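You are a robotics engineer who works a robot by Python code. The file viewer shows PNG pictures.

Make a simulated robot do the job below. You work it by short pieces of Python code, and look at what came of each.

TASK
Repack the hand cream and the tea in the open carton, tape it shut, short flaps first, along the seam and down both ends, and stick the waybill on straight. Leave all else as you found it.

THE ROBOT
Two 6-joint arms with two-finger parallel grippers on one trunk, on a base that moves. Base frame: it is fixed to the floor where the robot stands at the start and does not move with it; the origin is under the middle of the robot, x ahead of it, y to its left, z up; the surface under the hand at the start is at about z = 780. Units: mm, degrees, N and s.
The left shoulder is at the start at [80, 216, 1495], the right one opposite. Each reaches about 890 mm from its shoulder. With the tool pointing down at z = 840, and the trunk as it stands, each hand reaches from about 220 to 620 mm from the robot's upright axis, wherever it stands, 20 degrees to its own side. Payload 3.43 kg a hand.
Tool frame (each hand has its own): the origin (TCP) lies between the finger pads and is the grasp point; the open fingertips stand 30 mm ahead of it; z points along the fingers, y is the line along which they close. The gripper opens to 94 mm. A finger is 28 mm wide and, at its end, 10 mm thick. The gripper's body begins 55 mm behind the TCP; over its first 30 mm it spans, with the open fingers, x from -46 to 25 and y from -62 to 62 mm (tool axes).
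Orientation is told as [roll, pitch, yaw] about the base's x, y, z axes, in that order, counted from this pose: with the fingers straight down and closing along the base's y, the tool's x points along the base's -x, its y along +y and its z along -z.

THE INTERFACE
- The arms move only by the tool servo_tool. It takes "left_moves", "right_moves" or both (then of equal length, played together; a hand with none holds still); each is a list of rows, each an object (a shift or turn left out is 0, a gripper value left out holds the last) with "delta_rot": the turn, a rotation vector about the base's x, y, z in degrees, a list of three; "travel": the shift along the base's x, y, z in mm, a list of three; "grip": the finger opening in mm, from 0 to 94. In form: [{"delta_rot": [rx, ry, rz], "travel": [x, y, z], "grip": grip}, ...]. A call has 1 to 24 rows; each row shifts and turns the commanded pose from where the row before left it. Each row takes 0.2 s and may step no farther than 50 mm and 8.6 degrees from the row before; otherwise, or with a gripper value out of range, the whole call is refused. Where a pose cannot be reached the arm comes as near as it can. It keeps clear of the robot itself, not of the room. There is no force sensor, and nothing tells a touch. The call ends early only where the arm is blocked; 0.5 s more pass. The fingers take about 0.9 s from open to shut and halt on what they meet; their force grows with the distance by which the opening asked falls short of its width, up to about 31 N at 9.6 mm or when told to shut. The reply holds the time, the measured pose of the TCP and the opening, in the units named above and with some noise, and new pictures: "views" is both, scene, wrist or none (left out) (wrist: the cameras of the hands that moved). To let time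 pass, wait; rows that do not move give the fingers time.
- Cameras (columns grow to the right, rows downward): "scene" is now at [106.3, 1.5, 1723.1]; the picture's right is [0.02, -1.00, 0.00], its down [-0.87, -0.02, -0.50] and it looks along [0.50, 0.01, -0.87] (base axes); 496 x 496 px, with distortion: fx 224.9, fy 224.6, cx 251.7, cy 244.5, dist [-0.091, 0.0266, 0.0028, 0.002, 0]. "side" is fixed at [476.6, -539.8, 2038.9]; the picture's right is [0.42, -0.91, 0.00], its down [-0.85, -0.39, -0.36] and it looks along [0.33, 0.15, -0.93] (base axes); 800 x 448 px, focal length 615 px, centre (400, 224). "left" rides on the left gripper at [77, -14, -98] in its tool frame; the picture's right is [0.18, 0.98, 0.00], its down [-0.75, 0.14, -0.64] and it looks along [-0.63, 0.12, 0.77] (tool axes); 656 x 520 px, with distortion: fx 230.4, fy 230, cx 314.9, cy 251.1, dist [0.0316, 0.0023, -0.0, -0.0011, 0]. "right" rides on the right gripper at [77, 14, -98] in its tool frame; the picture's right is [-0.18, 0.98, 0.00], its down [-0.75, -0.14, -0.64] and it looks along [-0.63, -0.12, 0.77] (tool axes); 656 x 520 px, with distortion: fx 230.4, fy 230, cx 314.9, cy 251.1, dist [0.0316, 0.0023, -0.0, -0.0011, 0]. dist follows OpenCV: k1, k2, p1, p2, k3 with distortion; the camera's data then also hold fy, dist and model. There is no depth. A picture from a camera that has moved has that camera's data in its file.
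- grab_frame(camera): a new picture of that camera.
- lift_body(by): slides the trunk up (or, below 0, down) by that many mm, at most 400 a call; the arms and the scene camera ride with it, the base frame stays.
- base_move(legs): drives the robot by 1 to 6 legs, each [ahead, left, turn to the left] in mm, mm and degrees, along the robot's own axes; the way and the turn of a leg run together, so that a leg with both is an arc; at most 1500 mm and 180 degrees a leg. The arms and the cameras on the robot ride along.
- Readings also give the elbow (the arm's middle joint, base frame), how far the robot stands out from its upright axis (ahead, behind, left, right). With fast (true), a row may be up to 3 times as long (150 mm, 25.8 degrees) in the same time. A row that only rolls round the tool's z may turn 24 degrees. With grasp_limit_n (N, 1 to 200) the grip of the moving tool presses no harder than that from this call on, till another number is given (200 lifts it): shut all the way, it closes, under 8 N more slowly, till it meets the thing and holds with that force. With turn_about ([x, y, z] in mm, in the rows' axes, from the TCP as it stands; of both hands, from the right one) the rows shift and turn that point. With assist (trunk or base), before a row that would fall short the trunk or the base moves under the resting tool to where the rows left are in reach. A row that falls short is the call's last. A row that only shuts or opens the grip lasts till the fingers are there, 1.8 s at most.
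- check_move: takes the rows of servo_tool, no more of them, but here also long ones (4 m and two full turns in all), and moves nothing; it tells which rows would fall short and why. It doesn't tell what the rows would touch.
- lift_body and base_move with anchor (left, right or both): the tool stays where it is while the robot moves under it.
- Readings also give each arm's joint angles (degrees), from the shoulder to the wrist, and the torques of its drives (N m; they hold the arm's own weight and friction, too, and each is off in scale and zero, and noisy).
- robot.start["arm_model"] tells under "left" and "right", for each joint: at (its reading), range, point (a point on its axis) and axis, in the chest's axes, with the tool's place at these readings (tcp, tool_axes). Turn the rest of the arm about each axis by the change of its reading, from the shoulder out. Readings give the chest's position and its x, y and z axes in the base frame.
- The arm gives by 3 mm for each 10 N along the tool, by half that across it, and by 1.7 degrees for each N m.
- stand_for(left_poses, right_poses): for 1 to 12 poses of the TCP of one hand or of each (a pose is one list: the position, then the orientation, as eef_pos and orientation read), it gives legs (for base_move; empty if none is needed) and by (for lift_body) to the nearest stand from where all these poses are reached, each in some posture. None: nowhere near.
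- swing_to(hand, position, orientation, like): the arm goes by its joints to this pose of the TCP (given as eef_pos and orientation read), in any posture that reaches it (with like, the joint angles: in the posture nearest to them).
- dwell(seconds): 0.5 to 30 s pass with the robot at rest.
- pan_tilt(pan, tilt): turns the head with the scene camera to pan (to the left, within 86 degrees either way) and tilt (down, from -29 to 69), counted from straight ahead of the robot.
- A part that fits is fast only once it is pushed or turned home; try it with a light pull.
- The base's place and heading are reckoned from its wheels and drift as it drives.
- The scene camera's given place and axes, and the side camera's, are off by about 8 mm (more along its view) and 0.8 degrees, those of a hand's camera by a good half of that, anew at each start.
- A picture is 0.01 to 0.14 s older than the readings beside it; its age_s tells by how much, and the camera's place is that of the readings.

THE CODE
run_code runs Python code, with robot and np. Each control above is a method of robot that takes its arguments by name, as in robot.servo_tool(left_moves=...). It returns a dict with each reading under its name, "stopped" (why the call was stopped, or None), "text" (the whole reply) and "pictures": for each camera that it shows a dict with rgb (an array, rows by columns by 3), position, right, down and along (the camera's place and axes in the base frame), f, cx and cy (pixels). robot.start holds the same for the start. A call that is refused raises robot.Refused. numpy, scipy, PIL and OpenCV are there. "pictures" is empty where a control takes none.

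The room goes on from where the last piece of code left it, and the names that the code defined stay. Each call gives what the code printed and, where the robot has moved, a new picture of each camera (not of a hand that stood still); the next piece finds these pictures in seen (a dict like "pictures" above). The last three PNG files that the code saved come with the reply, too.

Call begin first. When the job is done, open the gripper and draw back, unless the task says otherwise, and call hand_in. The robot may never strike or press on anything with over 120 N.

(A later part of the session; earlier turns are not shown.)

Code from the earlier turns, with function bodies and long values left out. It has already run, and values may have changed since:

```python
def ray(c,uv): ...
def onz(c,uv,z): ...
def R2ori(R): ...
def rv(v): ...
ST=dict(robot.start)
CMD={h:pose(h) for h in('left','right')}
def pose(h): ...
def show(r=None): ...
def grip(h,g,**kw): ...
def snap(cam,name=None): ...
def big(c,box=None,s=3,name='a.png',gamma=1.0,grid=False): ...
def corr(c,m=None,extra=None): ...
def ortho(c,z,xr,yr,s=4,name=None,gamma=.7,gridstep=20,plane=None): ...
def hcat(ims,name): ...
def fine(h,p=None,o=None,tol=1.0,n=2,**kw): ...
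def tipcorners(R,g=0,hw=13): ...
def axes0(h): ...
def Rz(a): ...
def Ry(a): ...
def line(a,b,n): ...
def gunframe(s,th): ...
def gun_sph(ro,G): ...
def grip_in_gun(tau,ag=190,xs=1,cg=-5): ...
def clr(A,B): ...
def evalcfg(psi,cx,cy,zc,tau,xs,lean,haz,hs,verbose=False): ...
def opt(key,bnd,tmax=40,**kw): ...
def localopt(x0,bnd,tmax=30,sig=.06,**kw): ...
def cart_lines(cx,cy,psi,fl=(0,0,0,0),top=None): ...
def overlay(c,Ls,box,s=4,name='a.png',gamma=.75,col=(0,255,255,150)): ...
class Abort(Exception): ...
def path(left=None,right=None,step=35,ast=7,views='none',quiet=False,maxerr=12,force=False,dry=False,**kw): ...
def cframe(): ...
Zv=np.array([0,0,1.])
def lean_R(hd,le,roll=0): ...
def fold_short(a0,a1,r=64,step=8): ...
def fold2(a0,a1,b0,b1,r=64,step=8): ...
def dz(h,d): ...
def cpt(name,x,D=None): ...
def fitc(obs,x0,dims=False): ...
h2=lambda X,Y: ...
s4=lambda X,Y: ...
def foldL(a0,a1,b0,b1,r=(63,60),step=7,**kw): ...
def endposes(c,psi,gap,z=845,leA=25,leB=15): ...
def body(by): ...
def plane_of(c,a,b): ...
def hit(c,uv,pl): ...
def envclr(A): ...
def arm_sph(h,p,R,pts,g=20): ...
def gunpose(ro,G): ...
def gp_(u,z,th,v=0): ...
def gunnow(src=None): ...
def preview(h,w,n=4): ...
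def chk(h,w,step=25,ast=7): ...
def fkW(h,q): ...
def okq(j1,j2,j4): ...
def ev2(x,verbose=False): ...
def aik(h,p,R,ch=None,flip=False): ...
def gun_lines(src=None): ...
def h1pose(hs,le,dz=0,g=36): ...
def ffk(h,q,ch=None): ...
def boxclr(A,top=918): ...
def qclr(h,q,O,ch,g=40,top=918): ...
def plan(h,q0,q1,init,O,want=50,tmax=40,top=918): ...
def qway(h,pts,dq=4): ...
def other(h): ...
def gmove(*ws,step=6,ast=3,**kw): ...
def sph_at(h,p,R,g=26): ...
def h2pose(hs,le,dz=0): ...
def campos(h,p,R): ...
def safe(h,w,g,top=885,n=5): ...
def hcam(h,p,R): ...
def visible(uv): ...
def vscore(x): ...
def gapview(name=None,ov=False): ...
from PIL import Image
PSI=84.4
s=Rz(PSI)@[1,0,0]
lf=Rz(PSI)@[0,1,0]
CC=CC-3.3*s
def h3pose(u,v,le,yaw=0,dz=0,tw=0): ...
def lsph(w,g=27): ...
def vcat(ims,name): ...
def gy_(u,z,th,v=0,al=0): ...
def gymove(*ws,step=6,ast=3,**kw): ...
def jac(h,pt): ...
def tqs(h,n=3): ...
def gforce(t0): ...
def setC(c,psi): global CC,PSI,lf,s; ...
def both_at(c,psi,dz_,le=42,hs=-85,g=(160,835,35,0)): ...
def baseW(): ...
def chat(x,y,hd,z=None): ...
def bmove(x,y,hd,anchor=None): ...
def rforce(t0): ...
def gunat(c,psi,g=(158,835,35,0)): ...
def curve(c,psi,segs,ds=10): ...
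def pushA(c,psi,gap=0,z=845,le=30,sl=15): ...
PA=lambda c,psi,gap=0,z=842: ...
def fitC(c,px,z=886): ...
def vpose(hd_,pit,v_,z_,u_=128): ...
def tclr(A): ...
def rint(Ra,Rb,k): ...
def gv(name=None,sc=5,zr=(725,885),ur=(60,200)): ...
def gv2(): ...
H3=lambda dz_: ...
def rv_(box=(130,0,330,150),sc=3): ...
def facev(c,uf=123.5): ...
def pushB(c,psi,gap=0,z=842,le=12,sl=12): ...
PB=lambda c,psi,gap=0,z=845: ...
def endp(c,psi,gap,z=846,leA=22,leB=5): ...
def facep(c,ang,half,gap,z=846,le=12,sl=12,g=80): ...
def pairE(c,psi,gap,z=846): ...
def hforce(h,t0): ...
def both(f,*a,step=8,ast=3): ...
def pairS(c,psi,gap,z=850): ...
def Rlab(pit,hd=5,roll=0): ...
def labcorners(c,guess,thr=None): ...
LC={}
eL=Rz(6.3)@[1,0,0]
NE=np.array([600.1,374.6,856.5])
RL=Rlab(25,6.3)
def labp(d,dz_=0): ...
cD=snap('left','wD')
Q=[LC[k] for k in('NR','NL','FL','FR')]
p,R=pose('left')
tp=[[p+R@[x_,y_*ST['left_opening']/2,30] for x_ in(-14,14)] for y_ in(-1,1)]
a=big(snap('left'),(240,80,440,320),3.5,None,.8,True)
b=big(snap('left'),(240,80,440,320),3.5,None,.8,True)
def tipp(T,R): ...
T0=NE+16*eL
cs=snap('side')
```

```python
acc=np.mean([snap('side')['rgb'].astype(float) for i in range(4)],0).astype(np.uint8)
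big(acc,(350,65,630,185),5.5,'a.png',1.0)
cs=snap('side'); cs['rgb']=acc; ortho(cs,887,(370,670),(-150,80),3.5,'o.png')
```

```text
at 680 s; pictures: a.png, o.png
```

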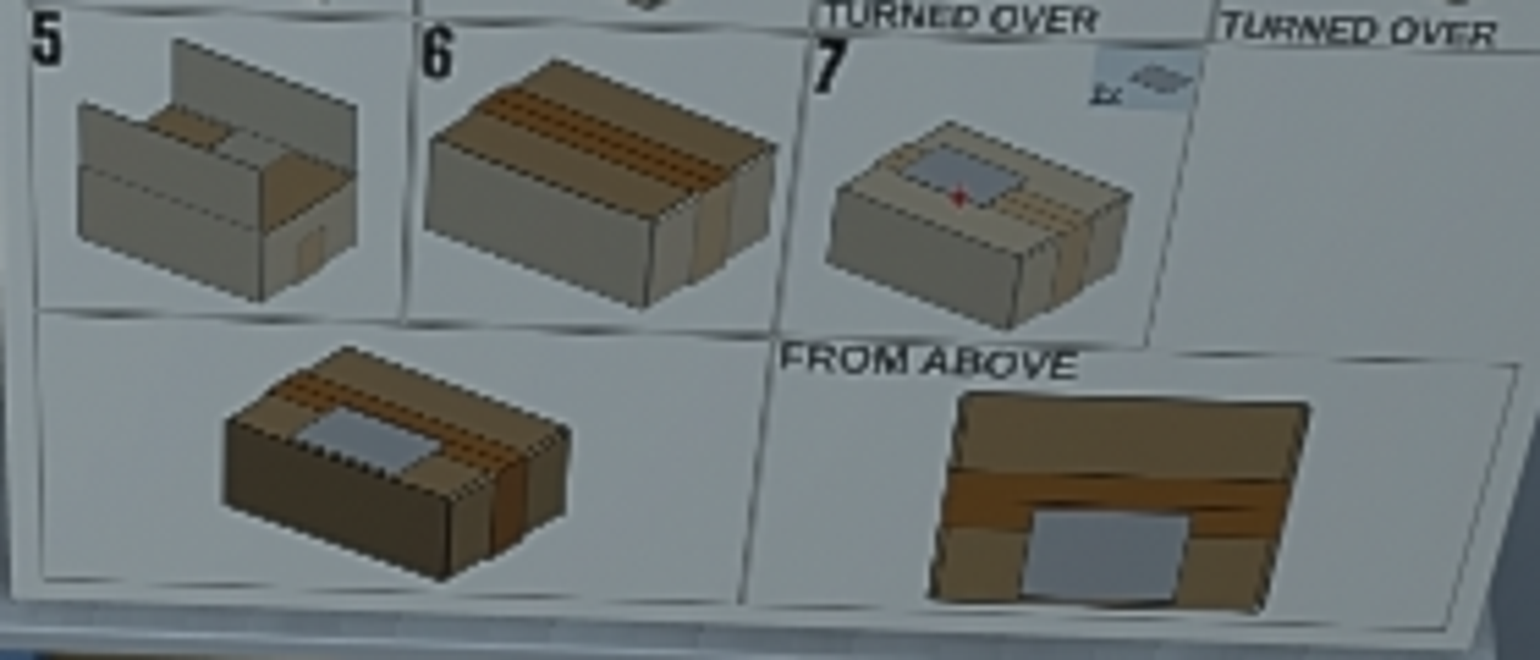

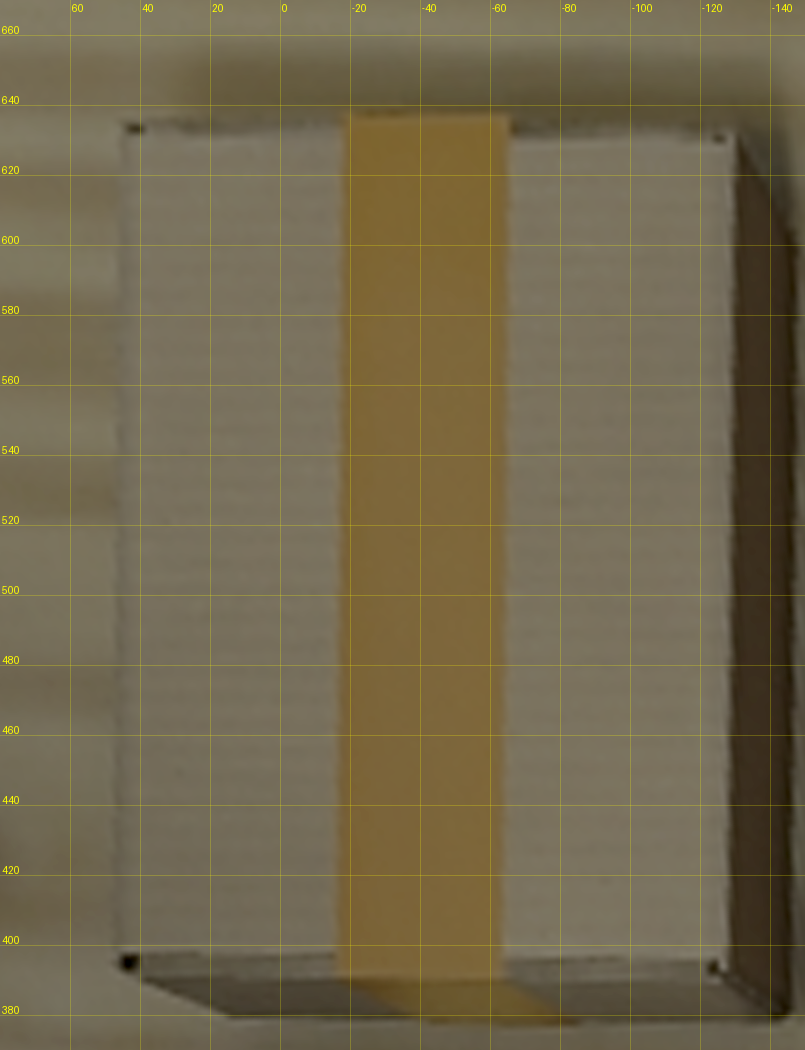

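```python
setC((518,-35),-0.4); ZT=885.5; LFAR=100
def labw(ufar,v,pit,h,hd=None,roll=0):
    R=Rlab(pit,PSI if hd is None else hd,roll); far=CC+ufar*s+v*lf+(ZT+h)*Zv; return (far-(30+LFAR)*R[:,2],R)
print([ (aik('left',*labw(52,43,11,h_))[0].round(),round(aik('left',*labw(52,43,11,h_))[1])) for h_ in(60,0)])
wl=[tipp((560,330,985),Rlab(13,4)),labw(45,120,12,85),labw(52,43,11,70)]
m1=safe('left',wl,0,top=889); print(chk('left',wl)['text'][:200])
def rp(u,v,h,le=28,sl=8):
    R=rv(-lf*sl)@lean_R(lf,le); tip=CC+u*s+v*lf+(ZT+h)*Zv
    m=(tipcorners(R,0)-30*R[:,2])[:,2].min(); return (tip-30*R[:,2]-m*Zv,R)
print(rp(44,43,0)[1].round(2))
for a_ in((44,43,0),(20,-10,90),(20,0,60)):
    p,R=rp(*a_); q,m,pts=aik('right',p,R); A=arm_sph('right',p,R,pts,0); print(a_,q.round(),round(m),round(envclr(A[6:])),round(clr(A[3:],lsph(labw(52,43,11,0),0)[0][3:])))
```

```text
[(array([-45., -14.,   0., 107., -71., -47., -15.]), 10), (array([-45., -12.,   0.,  95., -82., -45.,  -1.]), 10)]
clear: arm,env,carton,table,joint*5,sing [176.  140.9  54.5 126.9  47.8  32. ]
every row is in reach
[[ 0.1 -1.   0.1]
 [-0.9  0.   0.5]
 [-0.5 -0.1 -0.9]]
(44, 43, 0) [-15.  24.   0.  78.  25. -87. -75.] 28 74 61
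(20, -10, 90) [  -9.   22.    0.   98.   27. -105.  -72.] 10 68 94
(20, 0, 60) [ -10.   20.    0.   94.   26. -100.  -73.] 15 83 71
at 680 s; pictures: scene, side
```

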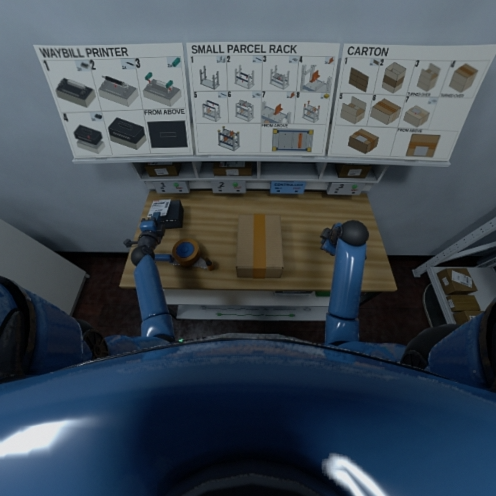

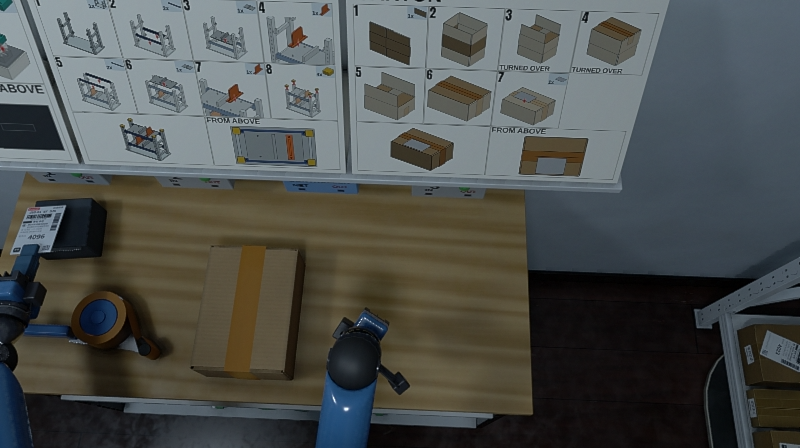

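```python
path(left=wl,step=22,ast=4)
path(left=[labw(44,43,11,25)],step=10,quiet=True)
wr=[(np.array([520,-170,1000.]),rp(0,0,0,28,14)[1]),rp(80,45,75,28,14)]
m2=safe('right',wr,0,top=889)
if m2.min()>12:
    path(right=wr,step=20,ast=6); cr=snap('right','l1'); big(cr,None,2,'r.png',.8,True); show()
```

```text
clear: arm,env,carton,table,joint*5,sing [106.8  35.7  75.9 155.   42.8 243.6]
right err [ 0.8  2.  -3.8] 0.4
left [434.4   7.2 934.4] [ 78.4  -0.4 -90.4] open 0.0 q [-46.7 -13.9   0.  101.5 -76.5 -46.8  -7.2] dev [-0.3 -1.4 -0.9]
right [592.6  -2.6 990.5] [-15.7 -26.7  96.8] open 0.0 q [-14.8  28.1   0.   83.7  23.2 -90.7 -73.8] dev [ 0.8  2.  -3.8]
chest [ -26.6  -12.2 1386.2] t 689.5 stopped None
at 690 s; pictures: scene, right, left, side, r.png
```

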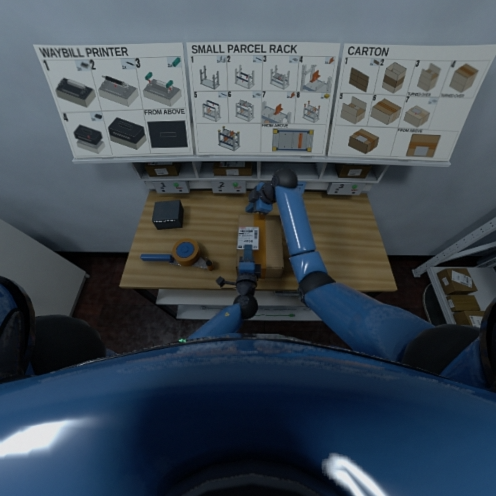

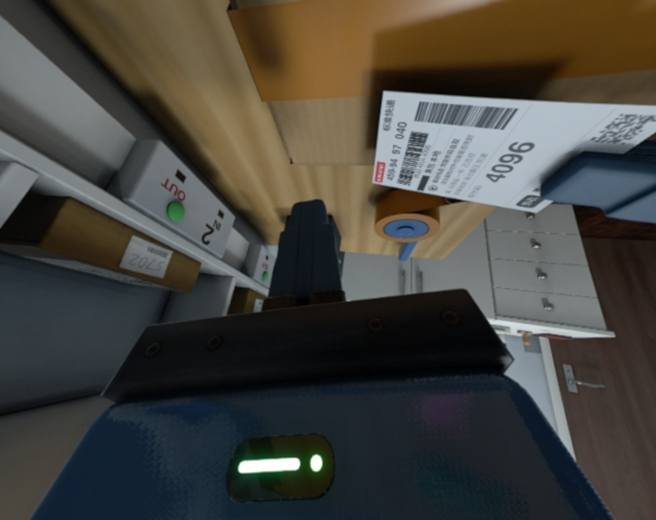

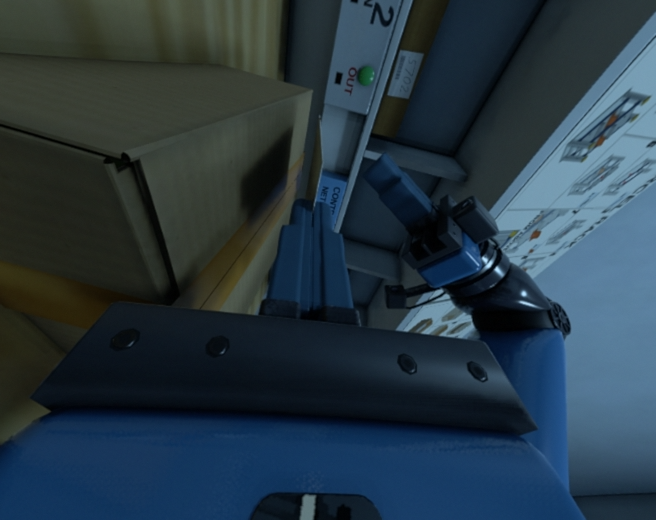

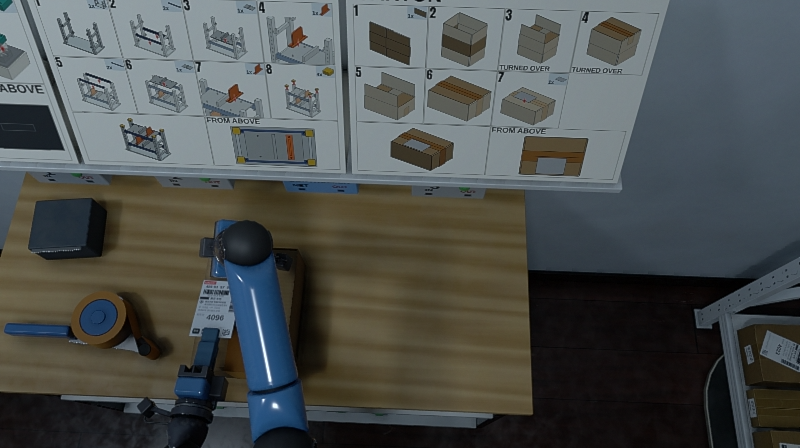

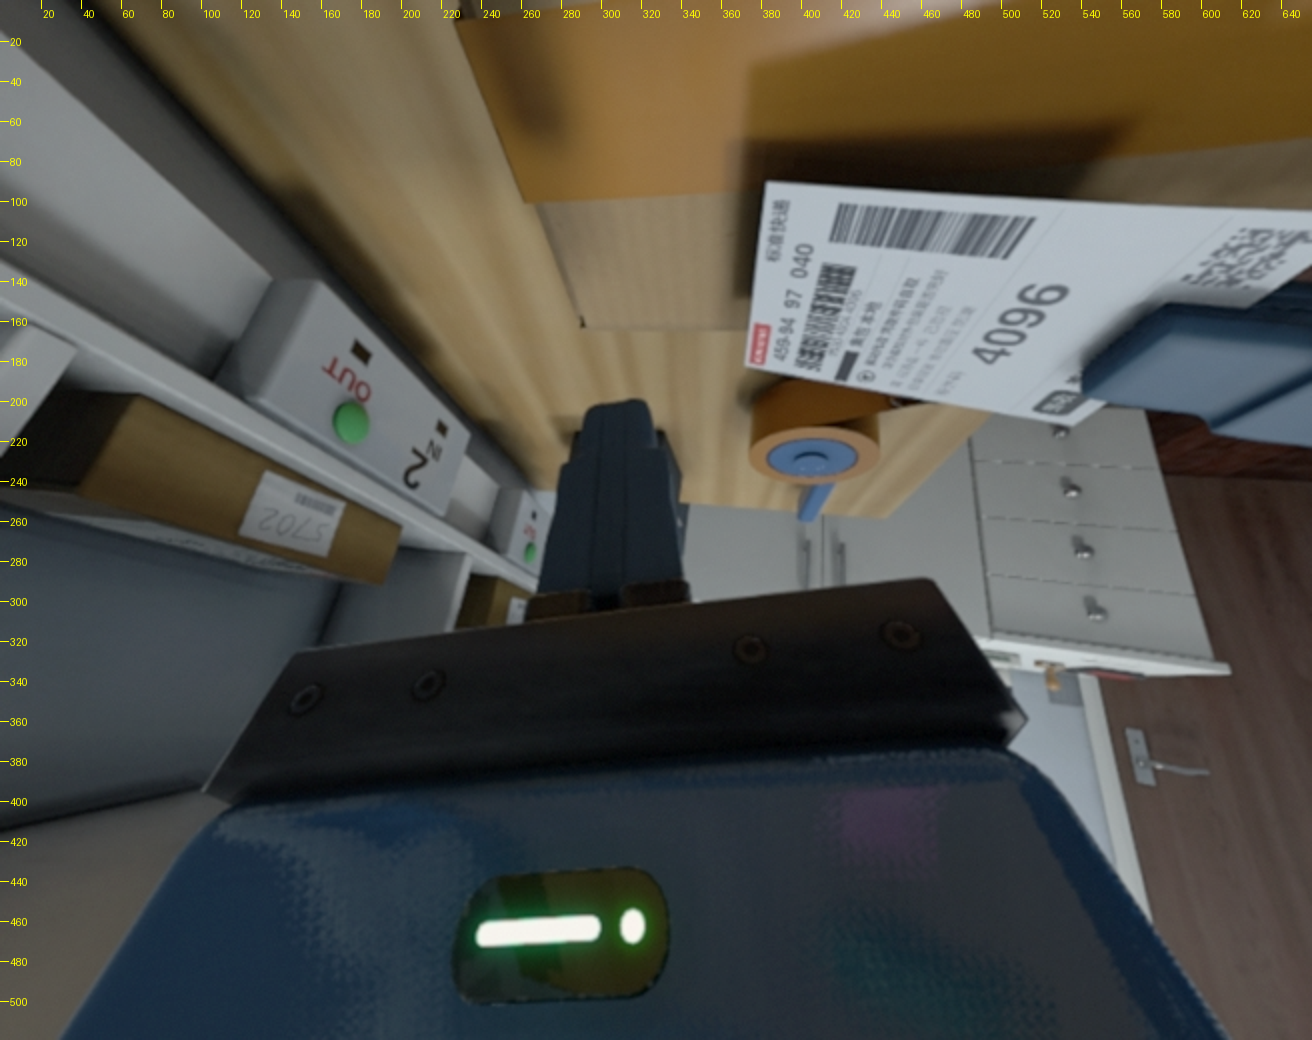

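```python
def onplane(c,uv,p0,n):
    o,d=ray(corr(c),uv); return o+d*((p0-o)@n)/(d@n)
pl,Rl=pose('left'); cl_=snap('left','l1L')
LT={}
for k,uv in dict(FR=(383,90),FL=(372,182.5),NL=(536,212),e=(650,104.3)).items():
    P_=onplane(cr,uv,pl,Rl[:,1]); LT[k]=Rl.T@(P_-pl); print(k,P_.round(1),LT[k].round(1))
print('skew in tool',np.degrees(np.arctan2(LT['FL'][0]-LT['NL'][0],LT['FL'][2]-LT['NL'][2])),np.degrees(np.arctan2(LT['FR'][0]-LT['e'][0],LT['FR'][2]-LT['e'][2])))
def uvz(P_): d=P_-CC; return np.round([d@s,d@lf,P_[2]],1)
for k,uv in dict(cornerFL=(291,163.5),edgeL=(370,164),tapeLfar=(262,100.5),tapeL2=(360,96),tapeL3=(650,68),tapeRfar=(228,10)).items(): print(k,uvz(onz(corr(cr),uv,ZT)))
a=overlay(cl_,cart_lines(CC[0],CC[1],PSI,None,ZT),(0,30,360,330),3.5,'a.png',.6)
Lp=lambda: [(pl+Rl@np.array(a_),pl+Rl@np.array(b_)) for a_,b_ in(((38,0,15),(38,0,130)),((38,0,130),(-38,0,130)),((-38,0,130),(-38,0,15)),((-38,0,15),(38,0,15)))]
overlay(cr,cart_lines(CC[0],CC[1],PSI,None,ZT)+Lp()+[(CC+[0,0,ZT]+v_*lf-123*s,CC+[0,0,ZT]+v_*lf+123*s) for v_ in(-24,24)],(200,0,656,260),3,'b.png',.8)
overlay(snap('side'),Lp(),(170,260,260,350),8,'c.png',.8)
```

```text
FR [562.4 -29.7 908.3] [-35.9  -0.  130.9]
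FL [563.   48.8 907.8] [ 42.7  -0.  131. ]
NL [449.5  48.8 931.1] [41.7 -0.  15.2]
e [460.2 -29.  929.3] [-36.   -0.   26.6]
skew in tool 0.47038406369980346 0.08485279811889326
cornerFL [122.5  87.6 885.5]
edgeL [ 47.6  87.1 885.5]
tapeLfar [127.5  24.7 885.5]
tapeL2 [ 58.1  24.6 885.5]
tapeL3 [-82.2  22.2 885.5]
tapeRfar [127.1 -22.7 885.5]
at 690 s; pictures: a.png, b.png, c.png
```

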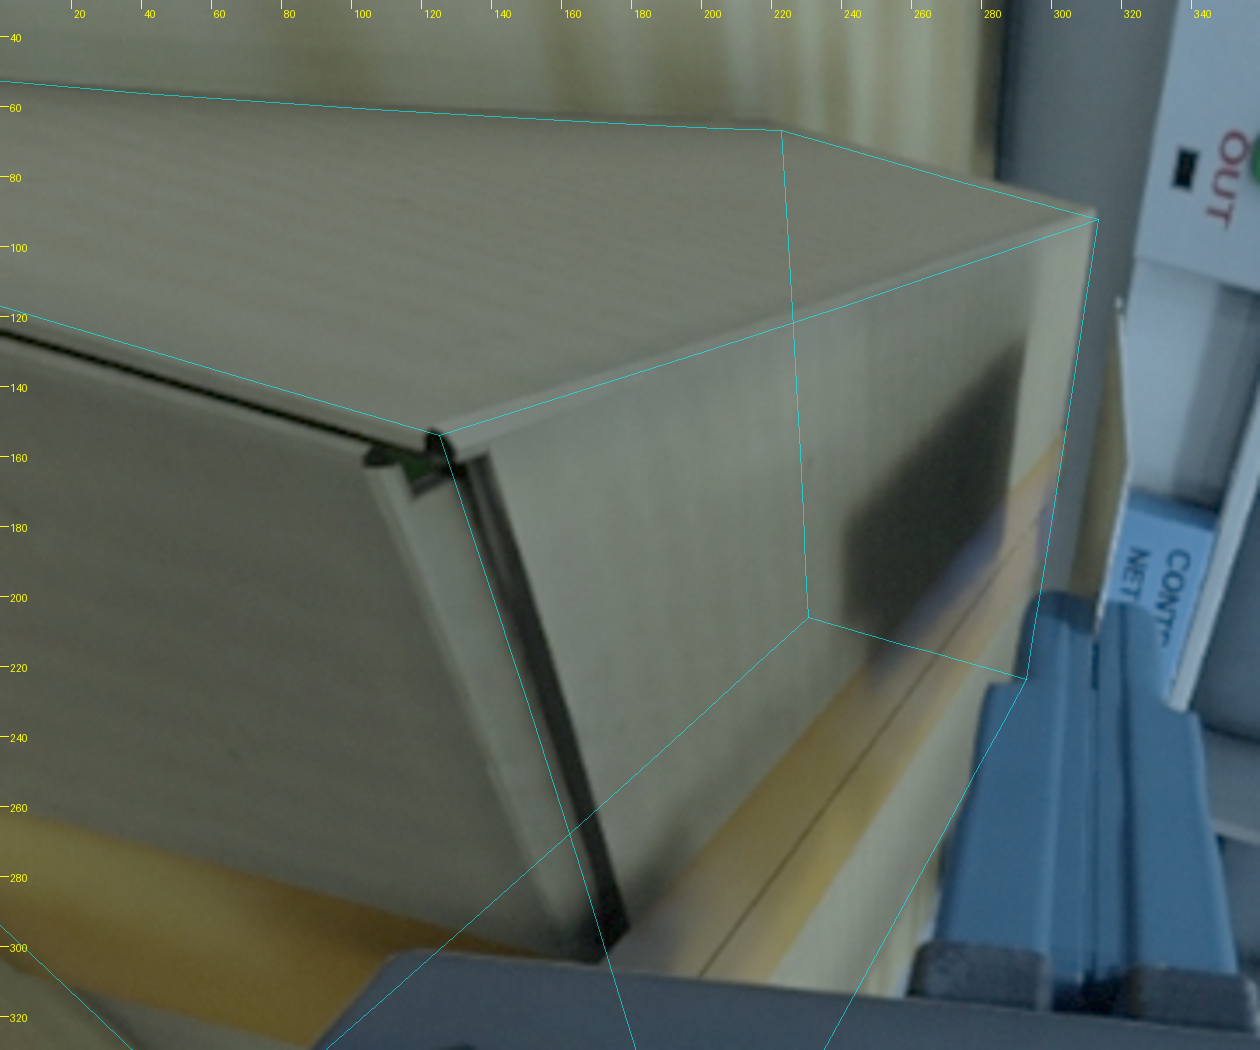

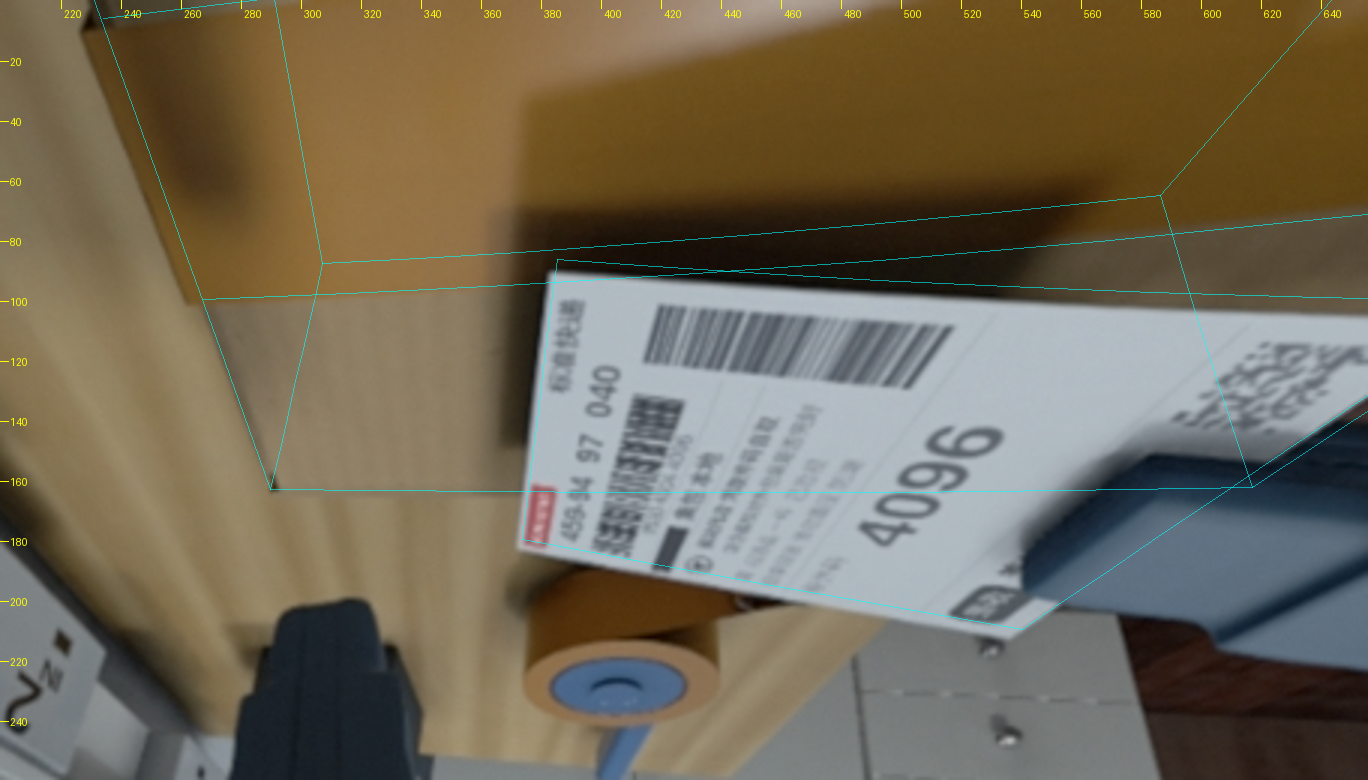

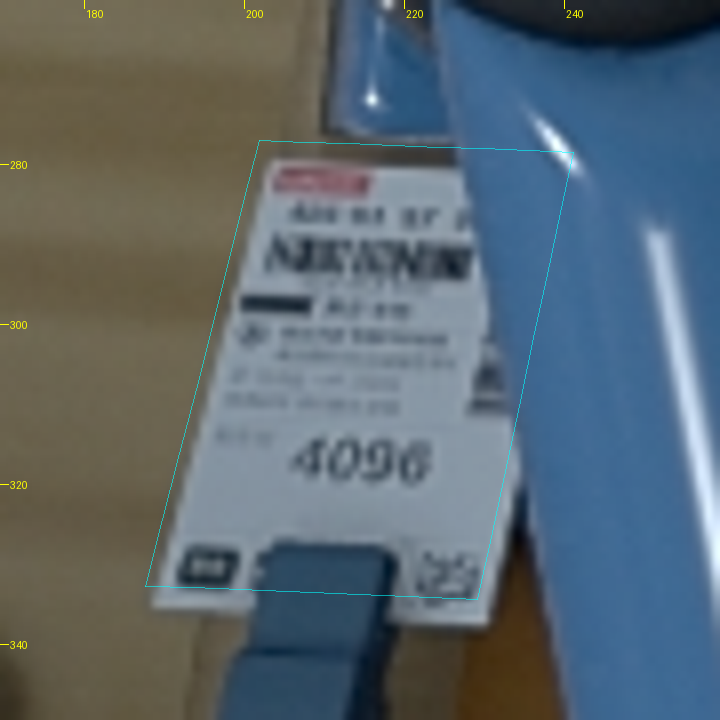

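```python
setC(CC+3*s+0.5*lf,0.1); LFAR=100.5
def look(name='b.png',box=(300,0,656,230),sc=4):
    c=snap('right'); big(c,box,sc,name,.8,True); return c
path(left=[labw(50,40.5,11,7,-0.2)],step=4,quiet=True); fine('left'); t0=tqs('left')
pl,Rl=pose('left'); print(uvz(pl+130.5*Rl[:,2]),R2ori(Rl))
cr=look(); cl_=snap('left'); big(cl_,(200,80,380,330),5,'a.png',.6,True)
```

```text
[ 51.   41.5 892.8] [ 79.    0.1 -90.4]
at 692 s; pictures: scene, left, side, b.png, a.png
```

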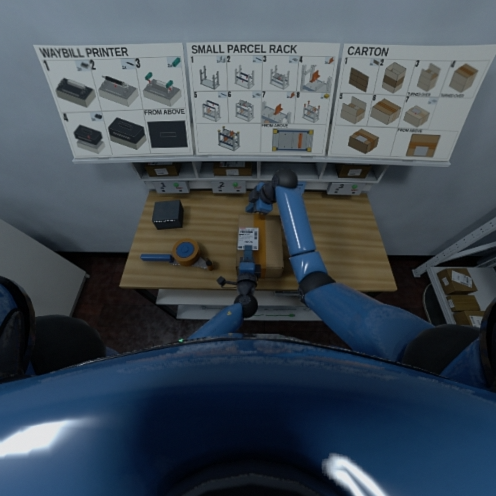

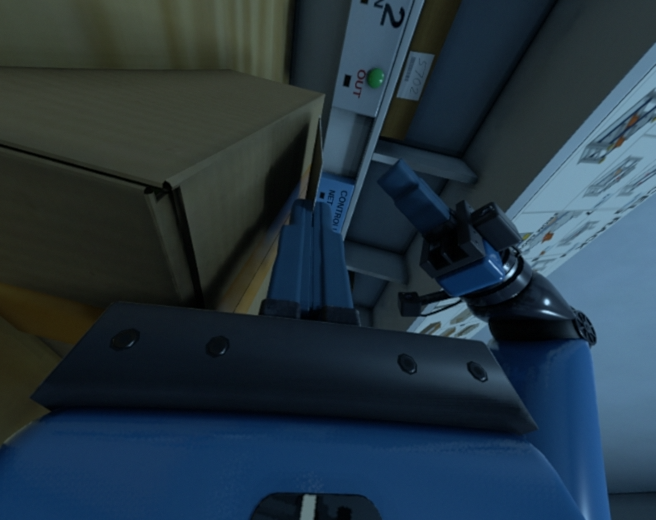

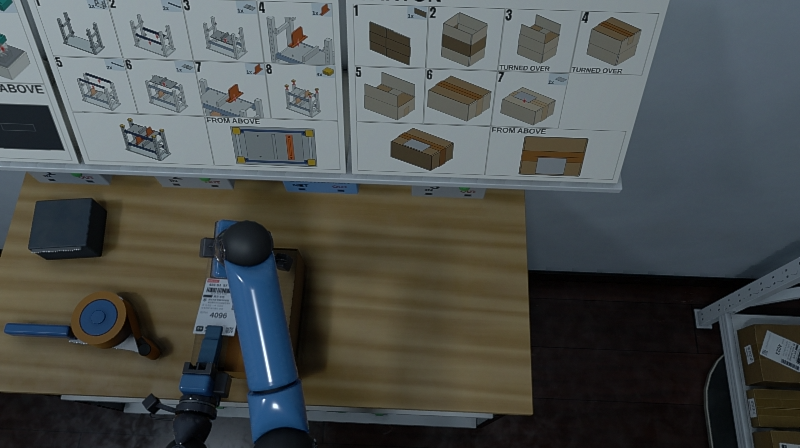

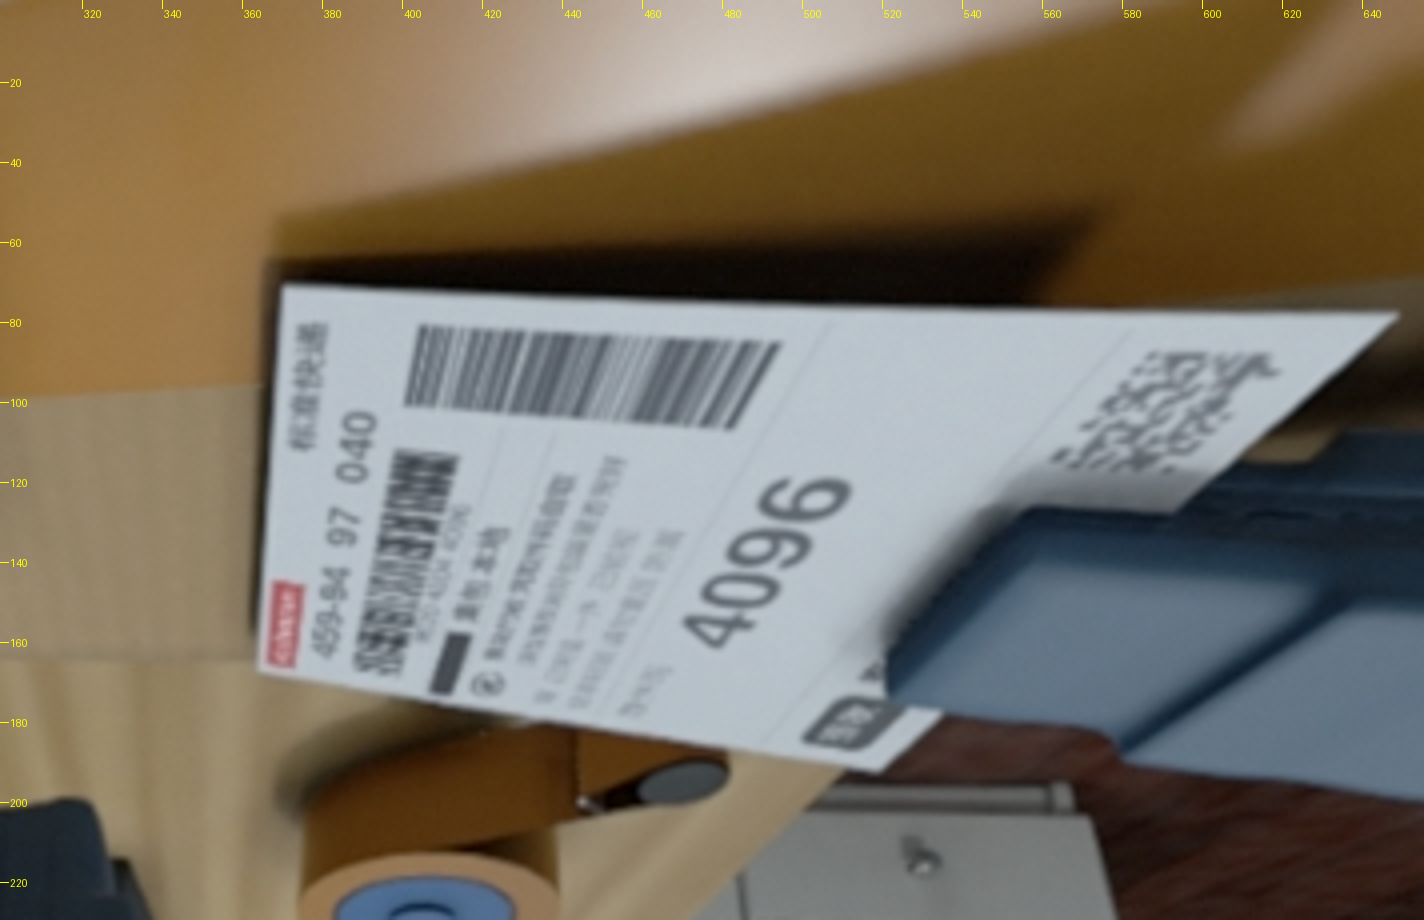

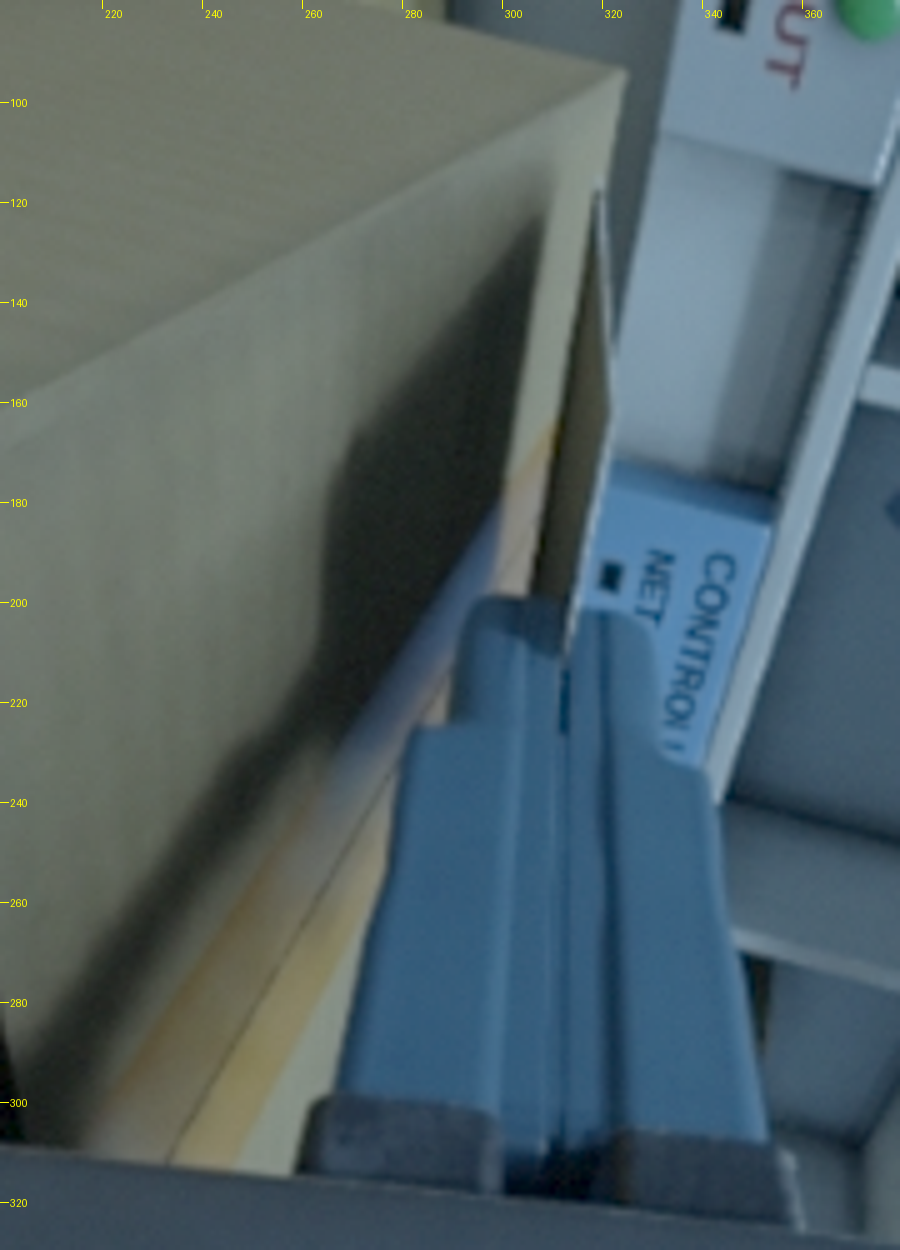

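```python
pl,Rl=pose('left')
for k,uv in dict(FR=(370,70.3),FL=(363.5,167.3),NL=(520,192.5),NR=(649.5,77.5)).items(): print(k,uvz(onplane(cr,uv,pl,Rl[:,1])))
ims=[]
for h_ in(2.5,0):
    path(left=[labw(50,40,11,h_,-0.2)],step=1.5,quiet=True); pl,Rl=pose('left'); print(uvz(pl+130.5*Rl[:,2]),hforce('left',t0))
    ims.append(big(snap('left'),(240,90,350,250),6,None,.6,True))
hcat(ims,'a.png'); cr=look()
```

```text
FR [ 48.3   4.2 893.2]
FL [ 49.7  81.5 893.2]
NL [-64.   83.1 915.3]
NR [-63.9   5.7 915. ]
[ 50.8  42.  887.4] [-3.   0.1  0.6]
[ 50.   42.1 886.4] [-2.7  0.1  0.8]
at 694 s; pictures: scene, left, side, a.png, b.png
```

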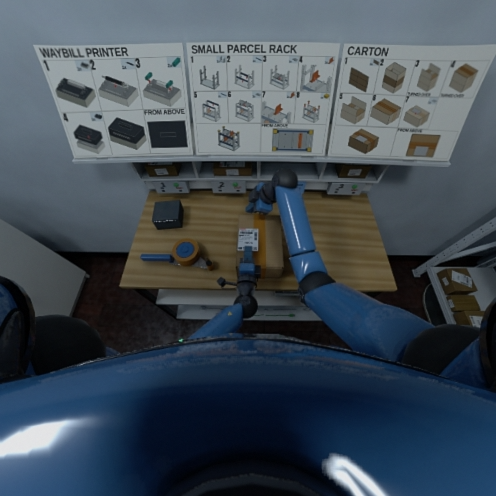

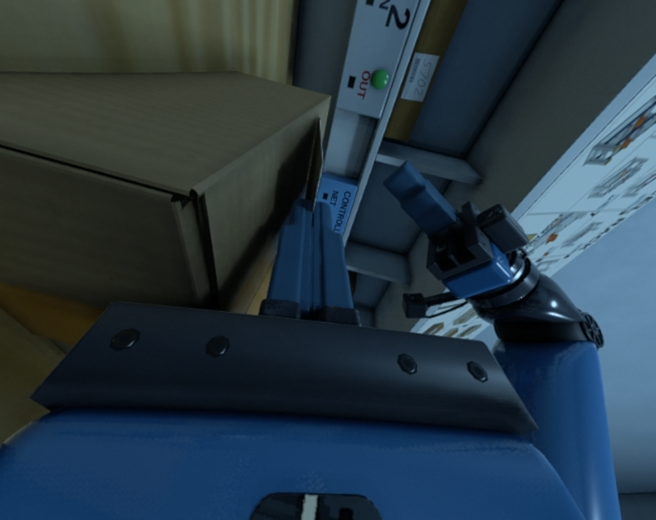

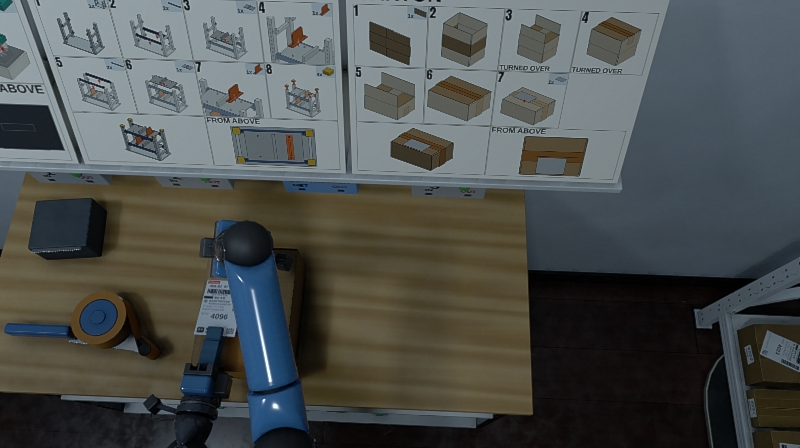

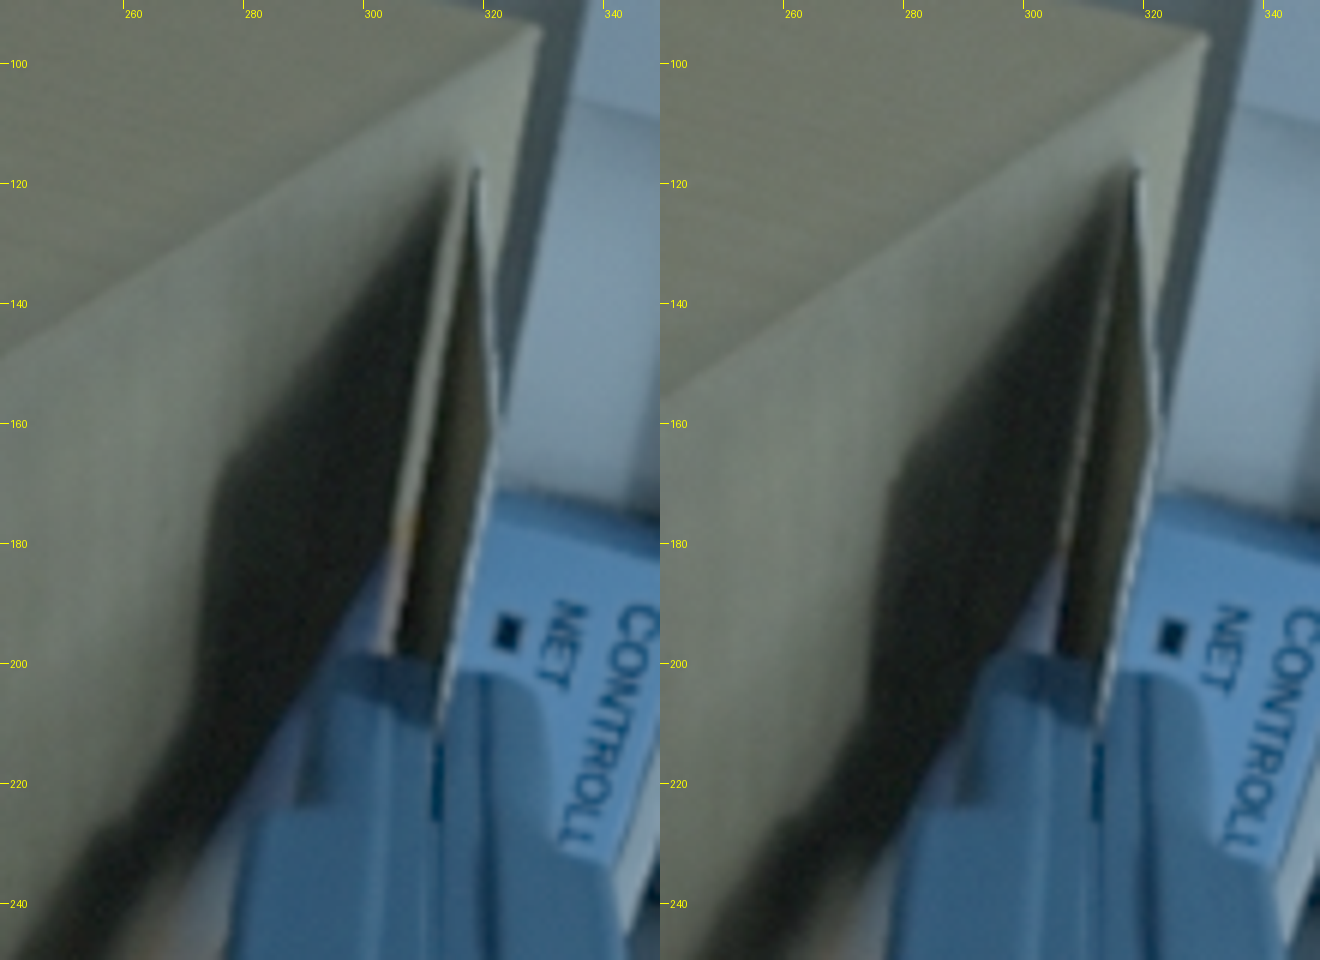

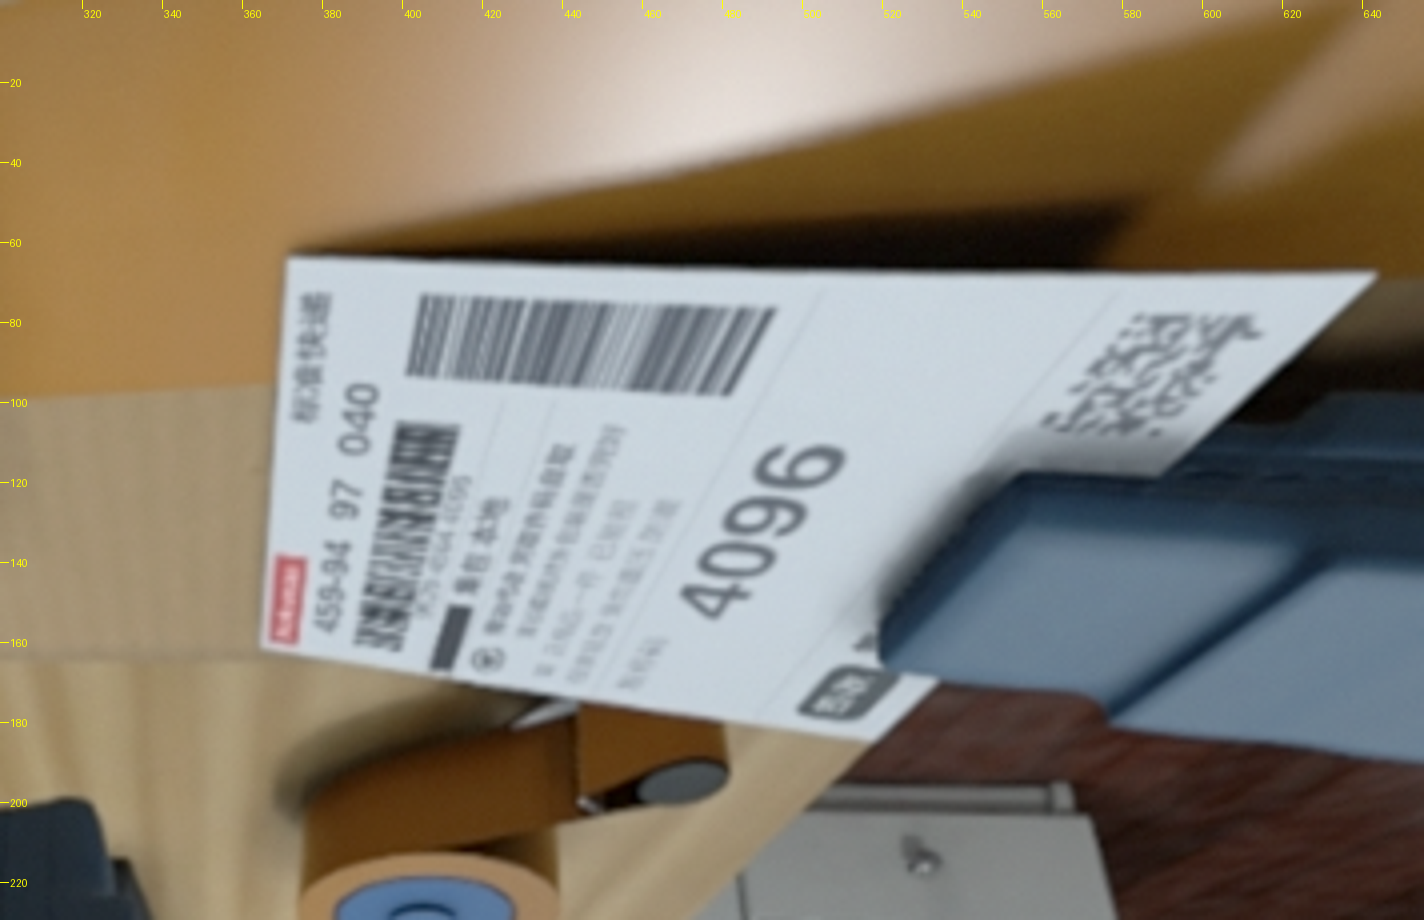

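```python
path(left=[labw(50,40,11,0.5,0.4)],step=1.5,quiet=True)
path(left=[labw(50,40,11,-1.8,0.4)],step=1.2,quiet=True); pl,Rl=pose('left'); print(uvz(pl+130.5*Rl[:,2]),hforce('left',t0))
def duo(): 
    a=big(snap('left'),(240,90,350,250),3,None,.6,True); b=big(snap('right'),(330,30,656,220),2.5,None,.8,True)
    o=Image.new('RGB',(a.width+b.width,max(a.height,b.height))); o.paste(a,(0,0)); o.paste(b,(a.width,0)); return o
ims=[duo()]
grip('left',6); print(ST['left_opening']); ims.append(duo())
p,R=CMD['left']; path(left=[(p-4*s,R)],step=2,quiet=True); ims.append(duo()); print(pose('left')[0]-pl)
vcat(ims,'a.png')
```

```text
[ 49.3  40.6 884.5] [-3.6 -0.1  1.6]
6.1
[-4.   0.5  0.7]
at 697 s; pictures: scene, left, side, a.png
```

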